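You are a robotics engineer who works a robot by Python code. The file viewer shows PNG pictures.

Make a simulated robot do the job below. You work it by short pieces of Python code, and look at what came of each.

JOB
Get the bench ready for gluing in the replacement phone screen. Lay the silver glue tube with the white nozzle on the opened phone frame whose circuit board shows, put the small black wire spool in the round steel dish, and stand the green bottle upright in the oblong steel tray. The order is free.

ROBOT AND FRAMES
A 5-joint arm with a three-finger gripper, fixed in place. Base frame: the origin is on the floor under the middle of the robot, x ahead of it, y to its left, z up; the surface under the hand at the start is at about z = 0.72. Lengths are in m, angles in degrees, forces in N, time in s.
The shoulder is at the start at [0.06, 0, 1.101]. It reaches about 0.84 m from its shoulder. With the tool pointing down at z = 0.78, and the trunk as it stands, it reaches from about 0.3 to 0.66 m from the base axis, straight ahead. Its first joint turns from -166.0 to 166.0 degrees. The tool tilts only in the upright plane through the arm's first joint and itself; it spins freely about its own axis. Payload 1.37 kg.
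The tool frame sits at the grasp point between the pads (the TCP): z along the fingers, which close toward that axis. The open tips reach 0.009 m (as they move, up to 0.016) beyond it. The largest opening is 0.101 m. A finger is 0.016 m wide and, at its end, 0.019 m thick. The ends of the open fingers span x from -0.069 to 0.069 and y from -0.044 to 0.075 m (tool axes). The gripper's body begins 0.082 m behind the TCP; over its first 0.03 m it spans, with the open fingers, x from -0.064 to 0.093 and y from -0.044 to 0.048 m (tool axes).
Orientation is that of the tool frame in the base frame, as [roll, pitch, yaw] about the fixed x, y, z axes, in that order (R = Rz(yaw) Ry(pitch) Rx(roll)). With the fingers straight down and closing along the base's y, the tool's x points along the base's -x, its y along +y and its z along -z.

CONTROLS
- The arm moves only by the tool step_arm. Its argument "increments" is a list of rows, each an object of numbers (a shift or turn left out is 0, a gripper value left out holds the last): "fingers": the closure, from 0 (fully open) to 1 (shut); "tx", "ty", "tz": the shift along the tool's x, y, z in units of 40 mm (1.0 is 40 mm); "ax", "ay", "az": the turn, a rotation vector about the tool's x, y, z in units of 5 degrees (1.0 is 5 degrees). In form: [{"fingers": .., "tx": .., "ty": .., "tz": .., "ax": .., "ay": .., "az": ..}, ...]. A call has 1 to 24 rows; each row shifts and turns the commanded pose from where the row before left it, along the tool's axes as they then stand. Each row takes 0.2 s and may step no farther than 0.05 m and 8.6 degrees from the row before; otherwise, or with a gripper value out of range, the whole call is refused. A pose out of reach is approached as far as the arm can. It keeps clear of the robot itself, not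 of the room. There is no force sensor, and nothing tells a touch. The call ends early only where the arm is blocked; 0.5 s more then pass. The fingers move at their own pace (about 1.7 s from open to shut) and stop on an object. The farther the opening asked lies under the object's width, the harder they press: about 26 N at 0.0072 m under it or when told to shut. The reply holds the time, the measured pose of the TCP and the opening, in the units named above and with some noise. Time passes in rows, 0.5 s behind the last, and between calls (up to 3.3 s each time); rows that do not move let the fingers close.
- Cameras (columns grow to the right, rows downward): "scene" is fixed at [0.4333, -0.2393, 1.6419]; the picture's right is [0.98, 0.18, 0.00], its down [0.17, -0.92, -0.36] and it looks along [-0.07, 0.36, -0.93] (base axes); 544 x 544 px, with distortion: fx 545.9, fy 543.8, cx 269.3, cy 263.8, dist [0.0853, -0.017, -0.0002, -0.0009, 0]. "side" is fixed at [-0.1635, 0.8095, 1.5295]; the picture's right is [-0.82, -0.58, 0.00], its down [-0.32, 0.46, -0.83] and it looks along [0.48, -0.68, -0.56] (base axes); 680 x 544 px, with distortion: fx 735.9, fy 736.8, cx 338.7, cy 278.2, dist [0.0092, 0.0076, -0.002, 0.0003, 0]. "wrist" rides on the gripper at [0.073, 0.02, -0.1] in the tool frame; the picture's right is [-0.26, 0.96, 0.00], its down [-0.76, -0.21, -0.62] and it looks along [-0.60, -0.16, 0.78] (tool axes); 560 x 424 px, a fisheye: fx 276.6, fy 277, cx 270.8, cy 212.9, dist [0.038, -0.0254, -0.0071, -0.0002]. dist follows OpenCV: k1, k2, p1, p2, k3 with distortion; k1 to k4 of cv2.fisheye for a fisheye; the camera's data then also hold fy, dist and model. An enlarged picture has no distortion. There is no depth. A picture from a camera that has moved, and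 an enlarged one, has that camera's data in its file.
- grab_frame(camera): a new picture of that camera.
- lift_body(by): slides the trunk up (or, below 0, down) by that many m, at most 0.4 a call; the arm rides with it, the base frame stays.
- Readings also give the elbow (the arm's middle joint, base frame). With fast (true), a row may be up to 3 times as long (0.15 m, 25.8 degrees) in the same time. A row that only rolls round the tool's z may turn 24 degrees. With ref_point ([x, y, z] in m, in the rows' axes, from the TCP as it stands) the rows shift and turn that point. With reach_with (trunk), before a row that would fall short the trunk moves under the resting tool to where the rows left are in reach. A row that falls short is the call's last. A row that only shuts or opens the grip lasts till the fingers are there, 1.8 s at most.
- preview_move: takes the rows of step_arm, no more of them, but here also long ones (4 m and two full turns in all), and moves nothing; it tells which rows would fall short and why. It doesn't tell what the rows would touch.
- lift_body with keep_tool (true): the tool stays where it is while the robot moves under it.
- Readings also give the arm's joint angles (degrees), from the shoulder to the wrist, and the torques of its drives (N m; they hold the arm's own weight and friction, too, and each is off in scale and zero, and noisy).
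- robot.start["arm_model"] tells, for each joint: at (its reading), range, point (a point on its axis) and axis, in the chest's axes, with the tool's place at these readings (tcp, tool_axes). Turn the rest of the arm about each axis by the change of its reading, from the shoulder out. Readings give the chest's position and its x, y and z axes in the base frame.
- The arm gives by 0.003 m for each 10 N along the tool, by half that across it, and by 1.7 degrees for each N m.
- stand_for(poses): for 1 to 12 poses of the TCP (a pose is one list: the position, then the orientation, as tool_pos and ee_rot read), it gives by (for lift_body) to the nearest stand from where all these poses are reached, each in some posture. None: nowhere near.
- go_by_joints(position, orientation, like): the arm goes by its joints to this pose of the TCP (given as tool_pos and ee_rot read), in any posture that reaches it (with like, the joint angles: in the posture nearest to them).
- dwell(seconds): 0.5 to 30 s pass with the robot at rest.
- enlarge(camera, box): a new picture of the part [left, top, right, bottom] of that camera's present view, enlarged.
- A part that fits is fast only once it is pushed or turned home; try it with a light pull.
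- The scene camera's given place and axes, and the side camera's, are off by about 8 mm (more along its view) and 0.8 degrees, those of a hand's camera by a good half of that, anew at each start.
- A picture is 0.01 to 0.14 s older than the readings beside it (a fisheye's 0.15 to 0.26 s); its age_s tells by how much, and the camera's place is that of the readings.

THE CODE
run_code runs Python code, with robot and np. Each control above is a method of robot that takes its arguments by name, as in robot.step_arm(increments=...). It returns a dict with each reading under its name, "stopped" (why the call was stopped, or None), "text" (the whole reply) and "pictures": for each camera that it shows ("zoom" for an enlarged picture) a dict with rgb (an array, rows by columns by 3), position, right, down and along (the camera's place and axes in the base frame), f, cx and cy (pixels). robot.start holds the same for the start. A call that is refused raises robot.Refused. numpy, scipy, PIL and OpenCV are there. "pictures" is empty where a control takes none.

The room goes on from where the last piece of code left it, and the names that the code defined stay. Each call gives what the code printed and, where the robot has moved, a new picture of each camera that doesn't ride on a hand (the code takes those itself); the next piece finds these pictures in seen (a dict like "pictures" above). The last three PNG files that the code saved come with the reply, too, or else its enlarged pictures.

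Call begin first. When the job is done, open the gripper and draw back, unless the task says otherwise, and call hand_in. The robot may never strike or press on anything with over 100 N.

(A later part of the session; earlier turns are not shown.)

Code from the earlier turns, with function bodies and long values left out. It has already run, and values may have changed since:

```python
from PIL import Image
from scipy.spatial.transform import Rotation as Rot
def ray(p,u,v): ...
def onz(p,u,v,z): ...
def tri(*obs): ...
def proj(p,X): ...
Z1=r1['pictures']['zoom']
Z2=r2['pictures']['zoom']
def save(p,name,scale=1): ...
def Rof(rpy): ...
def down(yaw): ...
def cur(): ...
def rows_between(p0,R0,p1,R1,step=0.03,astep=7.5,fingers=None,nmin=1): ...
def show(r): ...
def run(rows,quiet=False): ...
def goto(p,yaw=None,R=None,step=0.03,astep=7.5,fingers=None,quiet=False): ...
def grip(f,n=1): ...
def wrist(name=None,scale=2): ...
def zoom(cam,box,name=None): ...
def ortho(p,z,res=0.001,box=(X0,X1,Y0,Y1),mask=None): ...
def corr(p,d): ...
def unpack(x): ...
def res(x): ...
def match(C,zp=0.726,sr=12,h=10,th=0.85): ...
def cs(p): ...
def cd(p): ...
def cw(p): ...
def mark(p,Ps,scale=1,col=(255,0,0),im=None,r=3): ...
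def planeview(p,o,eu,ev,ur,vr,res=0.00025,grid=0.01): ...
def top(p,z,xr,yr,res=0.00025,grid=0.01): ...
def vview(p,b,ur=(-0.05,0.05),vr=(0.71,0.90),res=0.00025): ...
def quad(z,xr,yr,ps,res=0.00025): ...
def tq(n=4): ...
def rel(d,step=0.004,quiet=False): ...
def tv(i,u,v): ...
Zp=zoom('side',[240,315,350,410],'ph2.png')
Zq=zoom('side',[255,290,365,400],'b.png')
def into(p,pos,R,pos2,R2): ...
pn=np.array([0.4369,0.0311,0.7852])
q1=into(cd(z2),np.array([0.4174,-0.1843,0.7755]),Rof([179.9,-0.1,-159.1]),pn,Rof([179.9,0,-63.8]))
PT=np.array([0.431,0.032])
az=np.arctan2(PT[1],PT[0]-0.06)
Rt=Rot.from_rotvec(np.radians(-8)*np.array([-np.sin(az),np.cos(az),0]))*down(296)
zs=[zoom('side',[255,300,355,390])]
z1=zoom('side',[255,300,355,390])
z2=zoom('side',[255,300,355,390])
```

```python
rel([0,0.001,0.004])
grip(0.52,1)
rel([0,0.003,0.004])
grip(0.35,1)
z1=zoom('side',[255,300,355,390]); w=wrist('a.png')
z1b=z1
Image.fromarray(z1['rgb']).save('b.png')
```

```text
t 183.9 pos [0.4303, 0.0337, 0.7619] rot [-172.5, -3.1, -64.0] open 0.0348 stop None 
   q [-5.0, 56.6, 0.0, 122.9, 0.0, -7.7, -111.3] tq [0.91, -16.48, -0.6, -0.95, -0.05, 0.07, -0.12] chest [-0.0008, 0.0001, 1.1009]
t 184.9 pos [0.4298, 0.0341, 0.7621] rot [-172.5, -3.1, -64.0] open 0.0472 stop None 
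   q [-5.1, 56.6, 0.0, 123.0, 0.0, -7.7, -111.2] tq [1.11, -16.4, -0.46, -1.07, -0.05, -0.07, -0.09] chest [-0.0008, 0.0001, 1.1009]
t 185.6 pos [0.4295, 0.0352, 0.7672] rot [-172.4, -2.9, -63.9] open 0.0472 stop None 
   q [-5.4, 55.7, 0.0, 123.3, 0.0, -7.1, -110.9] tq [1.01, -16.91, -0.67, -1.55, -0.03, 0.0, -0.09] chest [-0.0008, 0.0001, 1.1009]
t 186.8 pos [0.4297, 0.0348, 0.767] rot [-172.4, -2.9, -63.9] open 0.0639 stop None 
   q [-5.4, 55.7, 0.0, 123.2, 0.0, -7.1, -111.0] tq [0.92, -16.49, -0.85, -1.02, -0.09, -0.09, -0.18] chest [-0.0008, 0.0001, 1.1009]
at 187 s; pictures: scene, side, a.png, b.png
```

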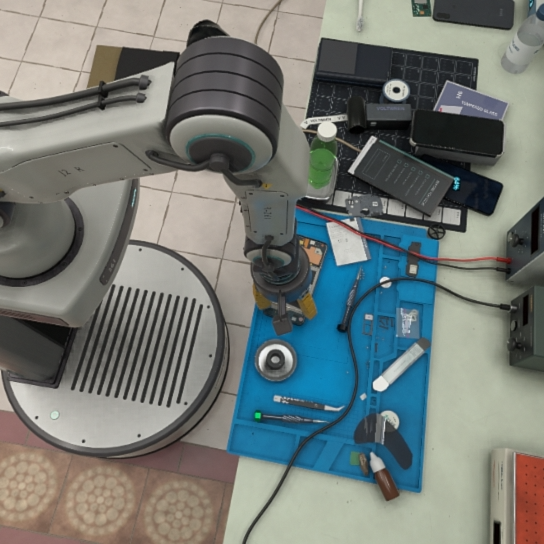

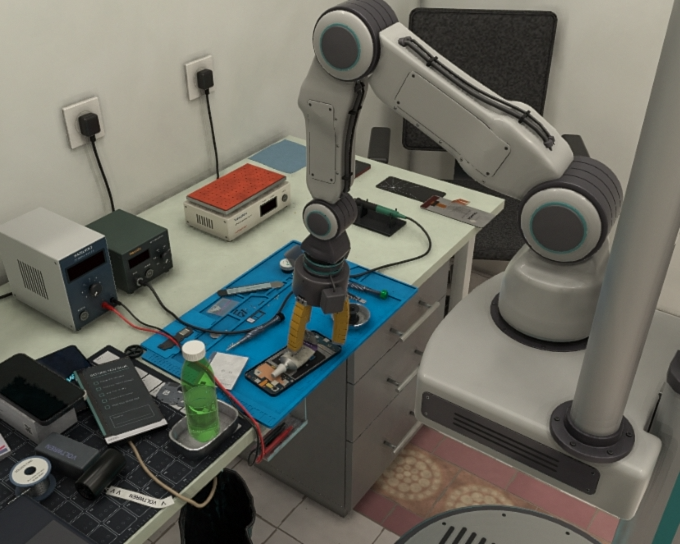

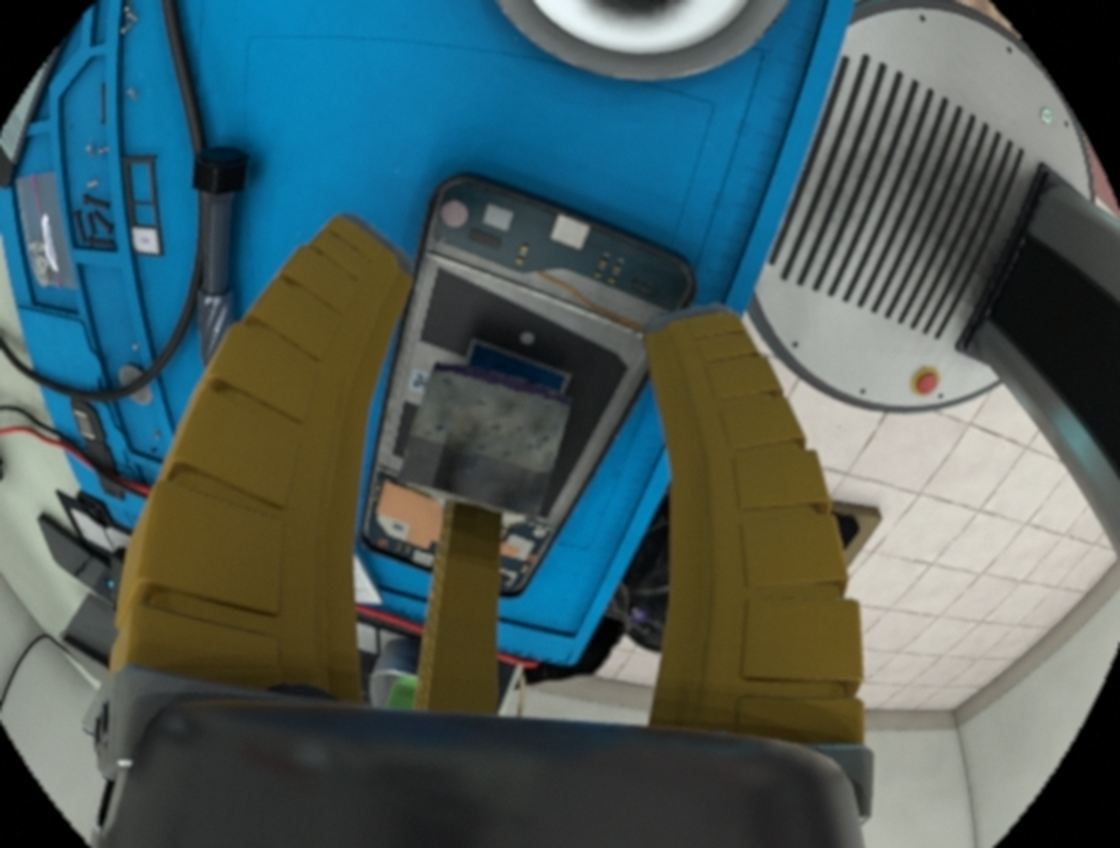

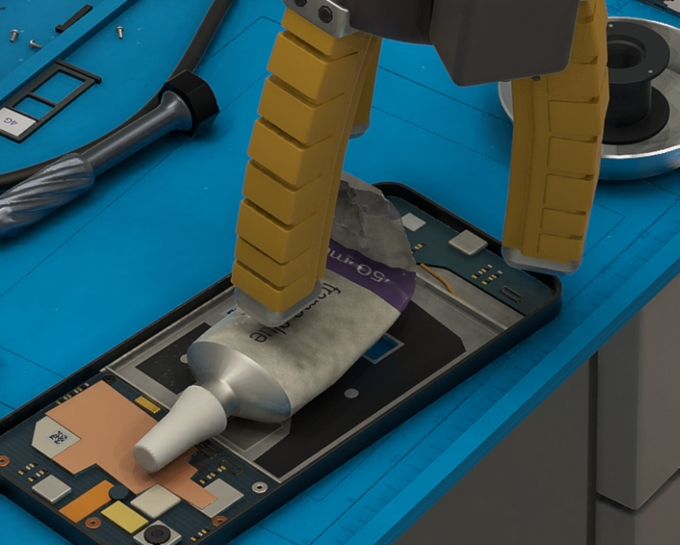

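```python
grip(0.15,1)
rel([0,0.005,0.012],step=0.004)
rel([0,0.0,0.05],step=0.01)
goto([0.43,0.04,0.90],296,step=0.02,astep=3)
goto([0.43,0.03,0.99],200,step=0.02,fingers=0.0)
goto([0.40,0.25,1.03],180,step=0.03)
robot.dwell(seconds=3)
F1=zoom('scene',[230,330,450,510]);F2=zoom('scene',[250,130,450,340])
F3=zoom('side',[160,280,400,460],'c.png')
Image.fromarray(np.hstack([Z1['rgb'],F1['rgb']])).save('a.png')
Image.fromarray(np.hstack([Z2['rgb'],F2['rgb']])).save('b.png')
```

```text
t 187.8 pos [0.4298, 0.0354, 0.7668] rot [-172.4, -2.9, -63.9] open 0.0844 stop None 
   q [-5.5, 55.7, 0.0, 123.2, 0.0, -7.0, -110.9] tq [0.97, -16.84, -0.32, -1.35, -0.04, -0.12, -0.12] chest [-0.0008, 0.0001, 1.1009]
t 189.0 pos [0.4296, 0.0406, 0.78] rot [-172.4, -2.8, -63.8] open 0.0844 stop None 
   q [-6.1, 53.5, 0.0, 124.1, 0.0, -5.8, -110.3] tq [0.87, -16.63, -0.52, -1.2, -0.09, -0.13, -0.07] chest [-0.0008, 0.0001, 1.1009]
t 190.5 pos [0.4306, 0.038, 0.8295] rot [-172.4, -3.0, -63.9] open 0.0844 stop None 
   q [-5.8, 44.7, 0.0, 126.0, 0.0, 1.2, -110.6] tq [1.85, -15.14, -0.44, -1.92, 0.01, -0.05, -0.18] chest [-0.0009, 0.0001, 1.1009]
t 191.8 pos [0.4298, 0.0395, 0.9001] rot [-179.9, -0.2, -64.1] open 0.0844 stop None 
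   q [-5.9, 35.5, 0.0, 118.3, 0.0, 26.1, -110.0] tq [0.69, -14.7, -0.46, -3.17, -0.02, 0.31, -0.14] chest [-0.001, 0.0001, 1.1009]
t 194.8 pos [0.4323, 0.0277, 0.988] rot [179.9, 0.1, -160.2] open 0.0983 stop None 
   q [-4.3, 24.0, 0.0, 113.9, 0.0, 42.1, -15.5] tq [0.29, -13.32, -0.18, -3.61, -0.08, 0.1, -0.15] chest [-0.001, 0.0001, 1.1009]
t 196.9 pos [0.398, 0.2502, 1.0358] rot [179.7, 0.4, -180.0] open 0.0983 stop None 
   q [-36.4, 25.9, 0.0, 98.2, 0.0, 55.4, 36.4] tq [1.8, -14.91, -0.49, -4.62, -0.03, 0.3, -0.13] chest [-0.0008, 0.0013, 1.1003]
at 200 s; pictures: scene, side, c.png, a.png, b.png
```

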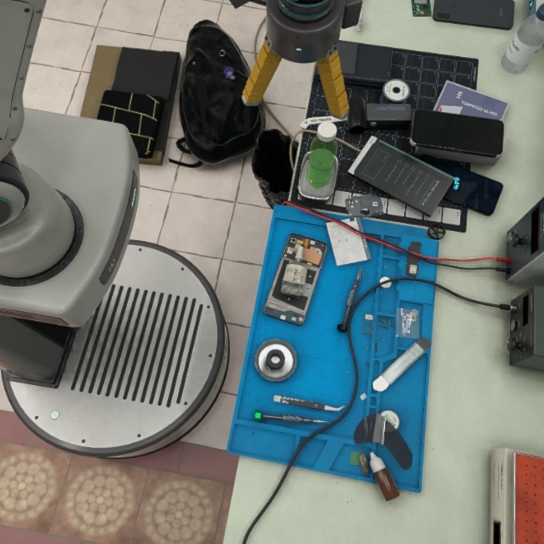

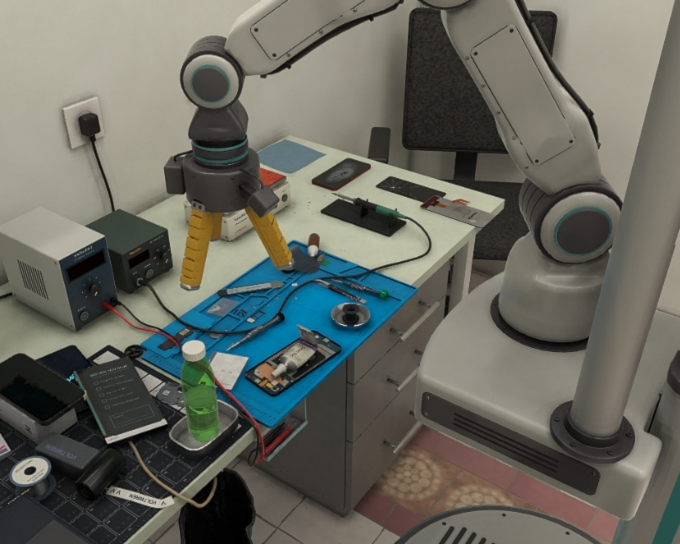

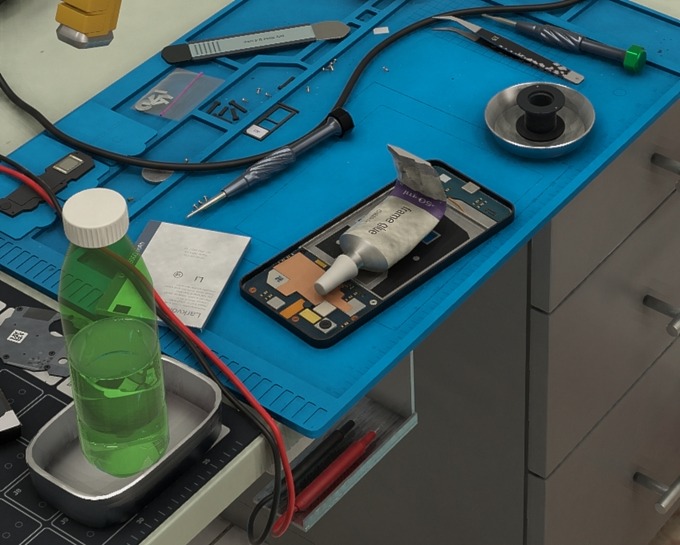

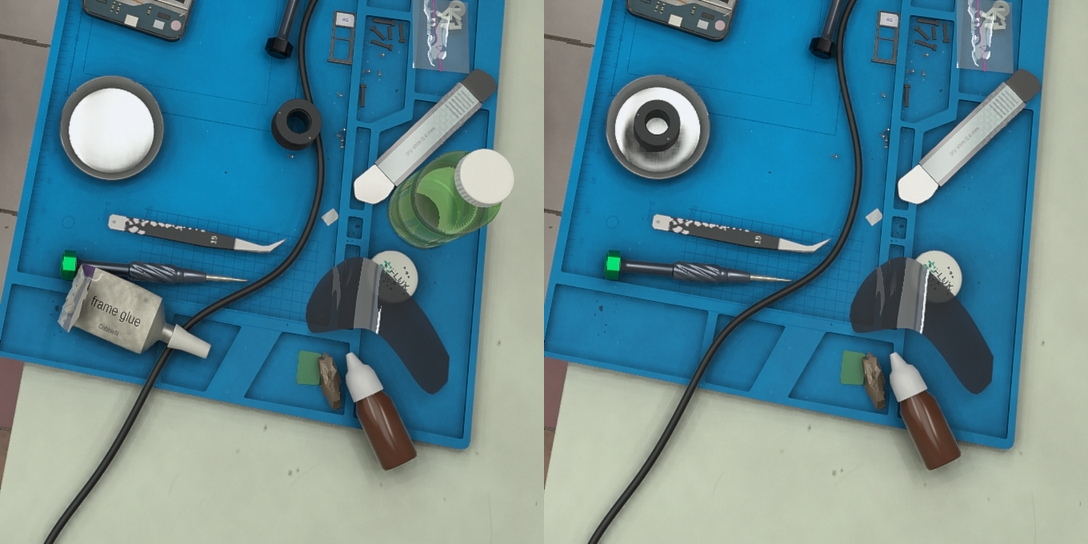

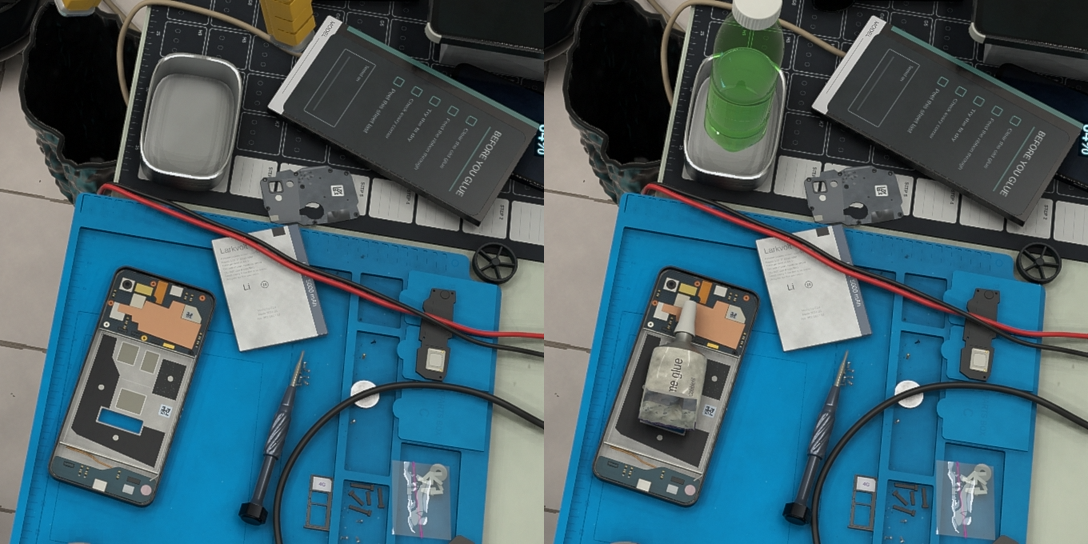

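Request:
hand_in()

```text
Handed in.
```

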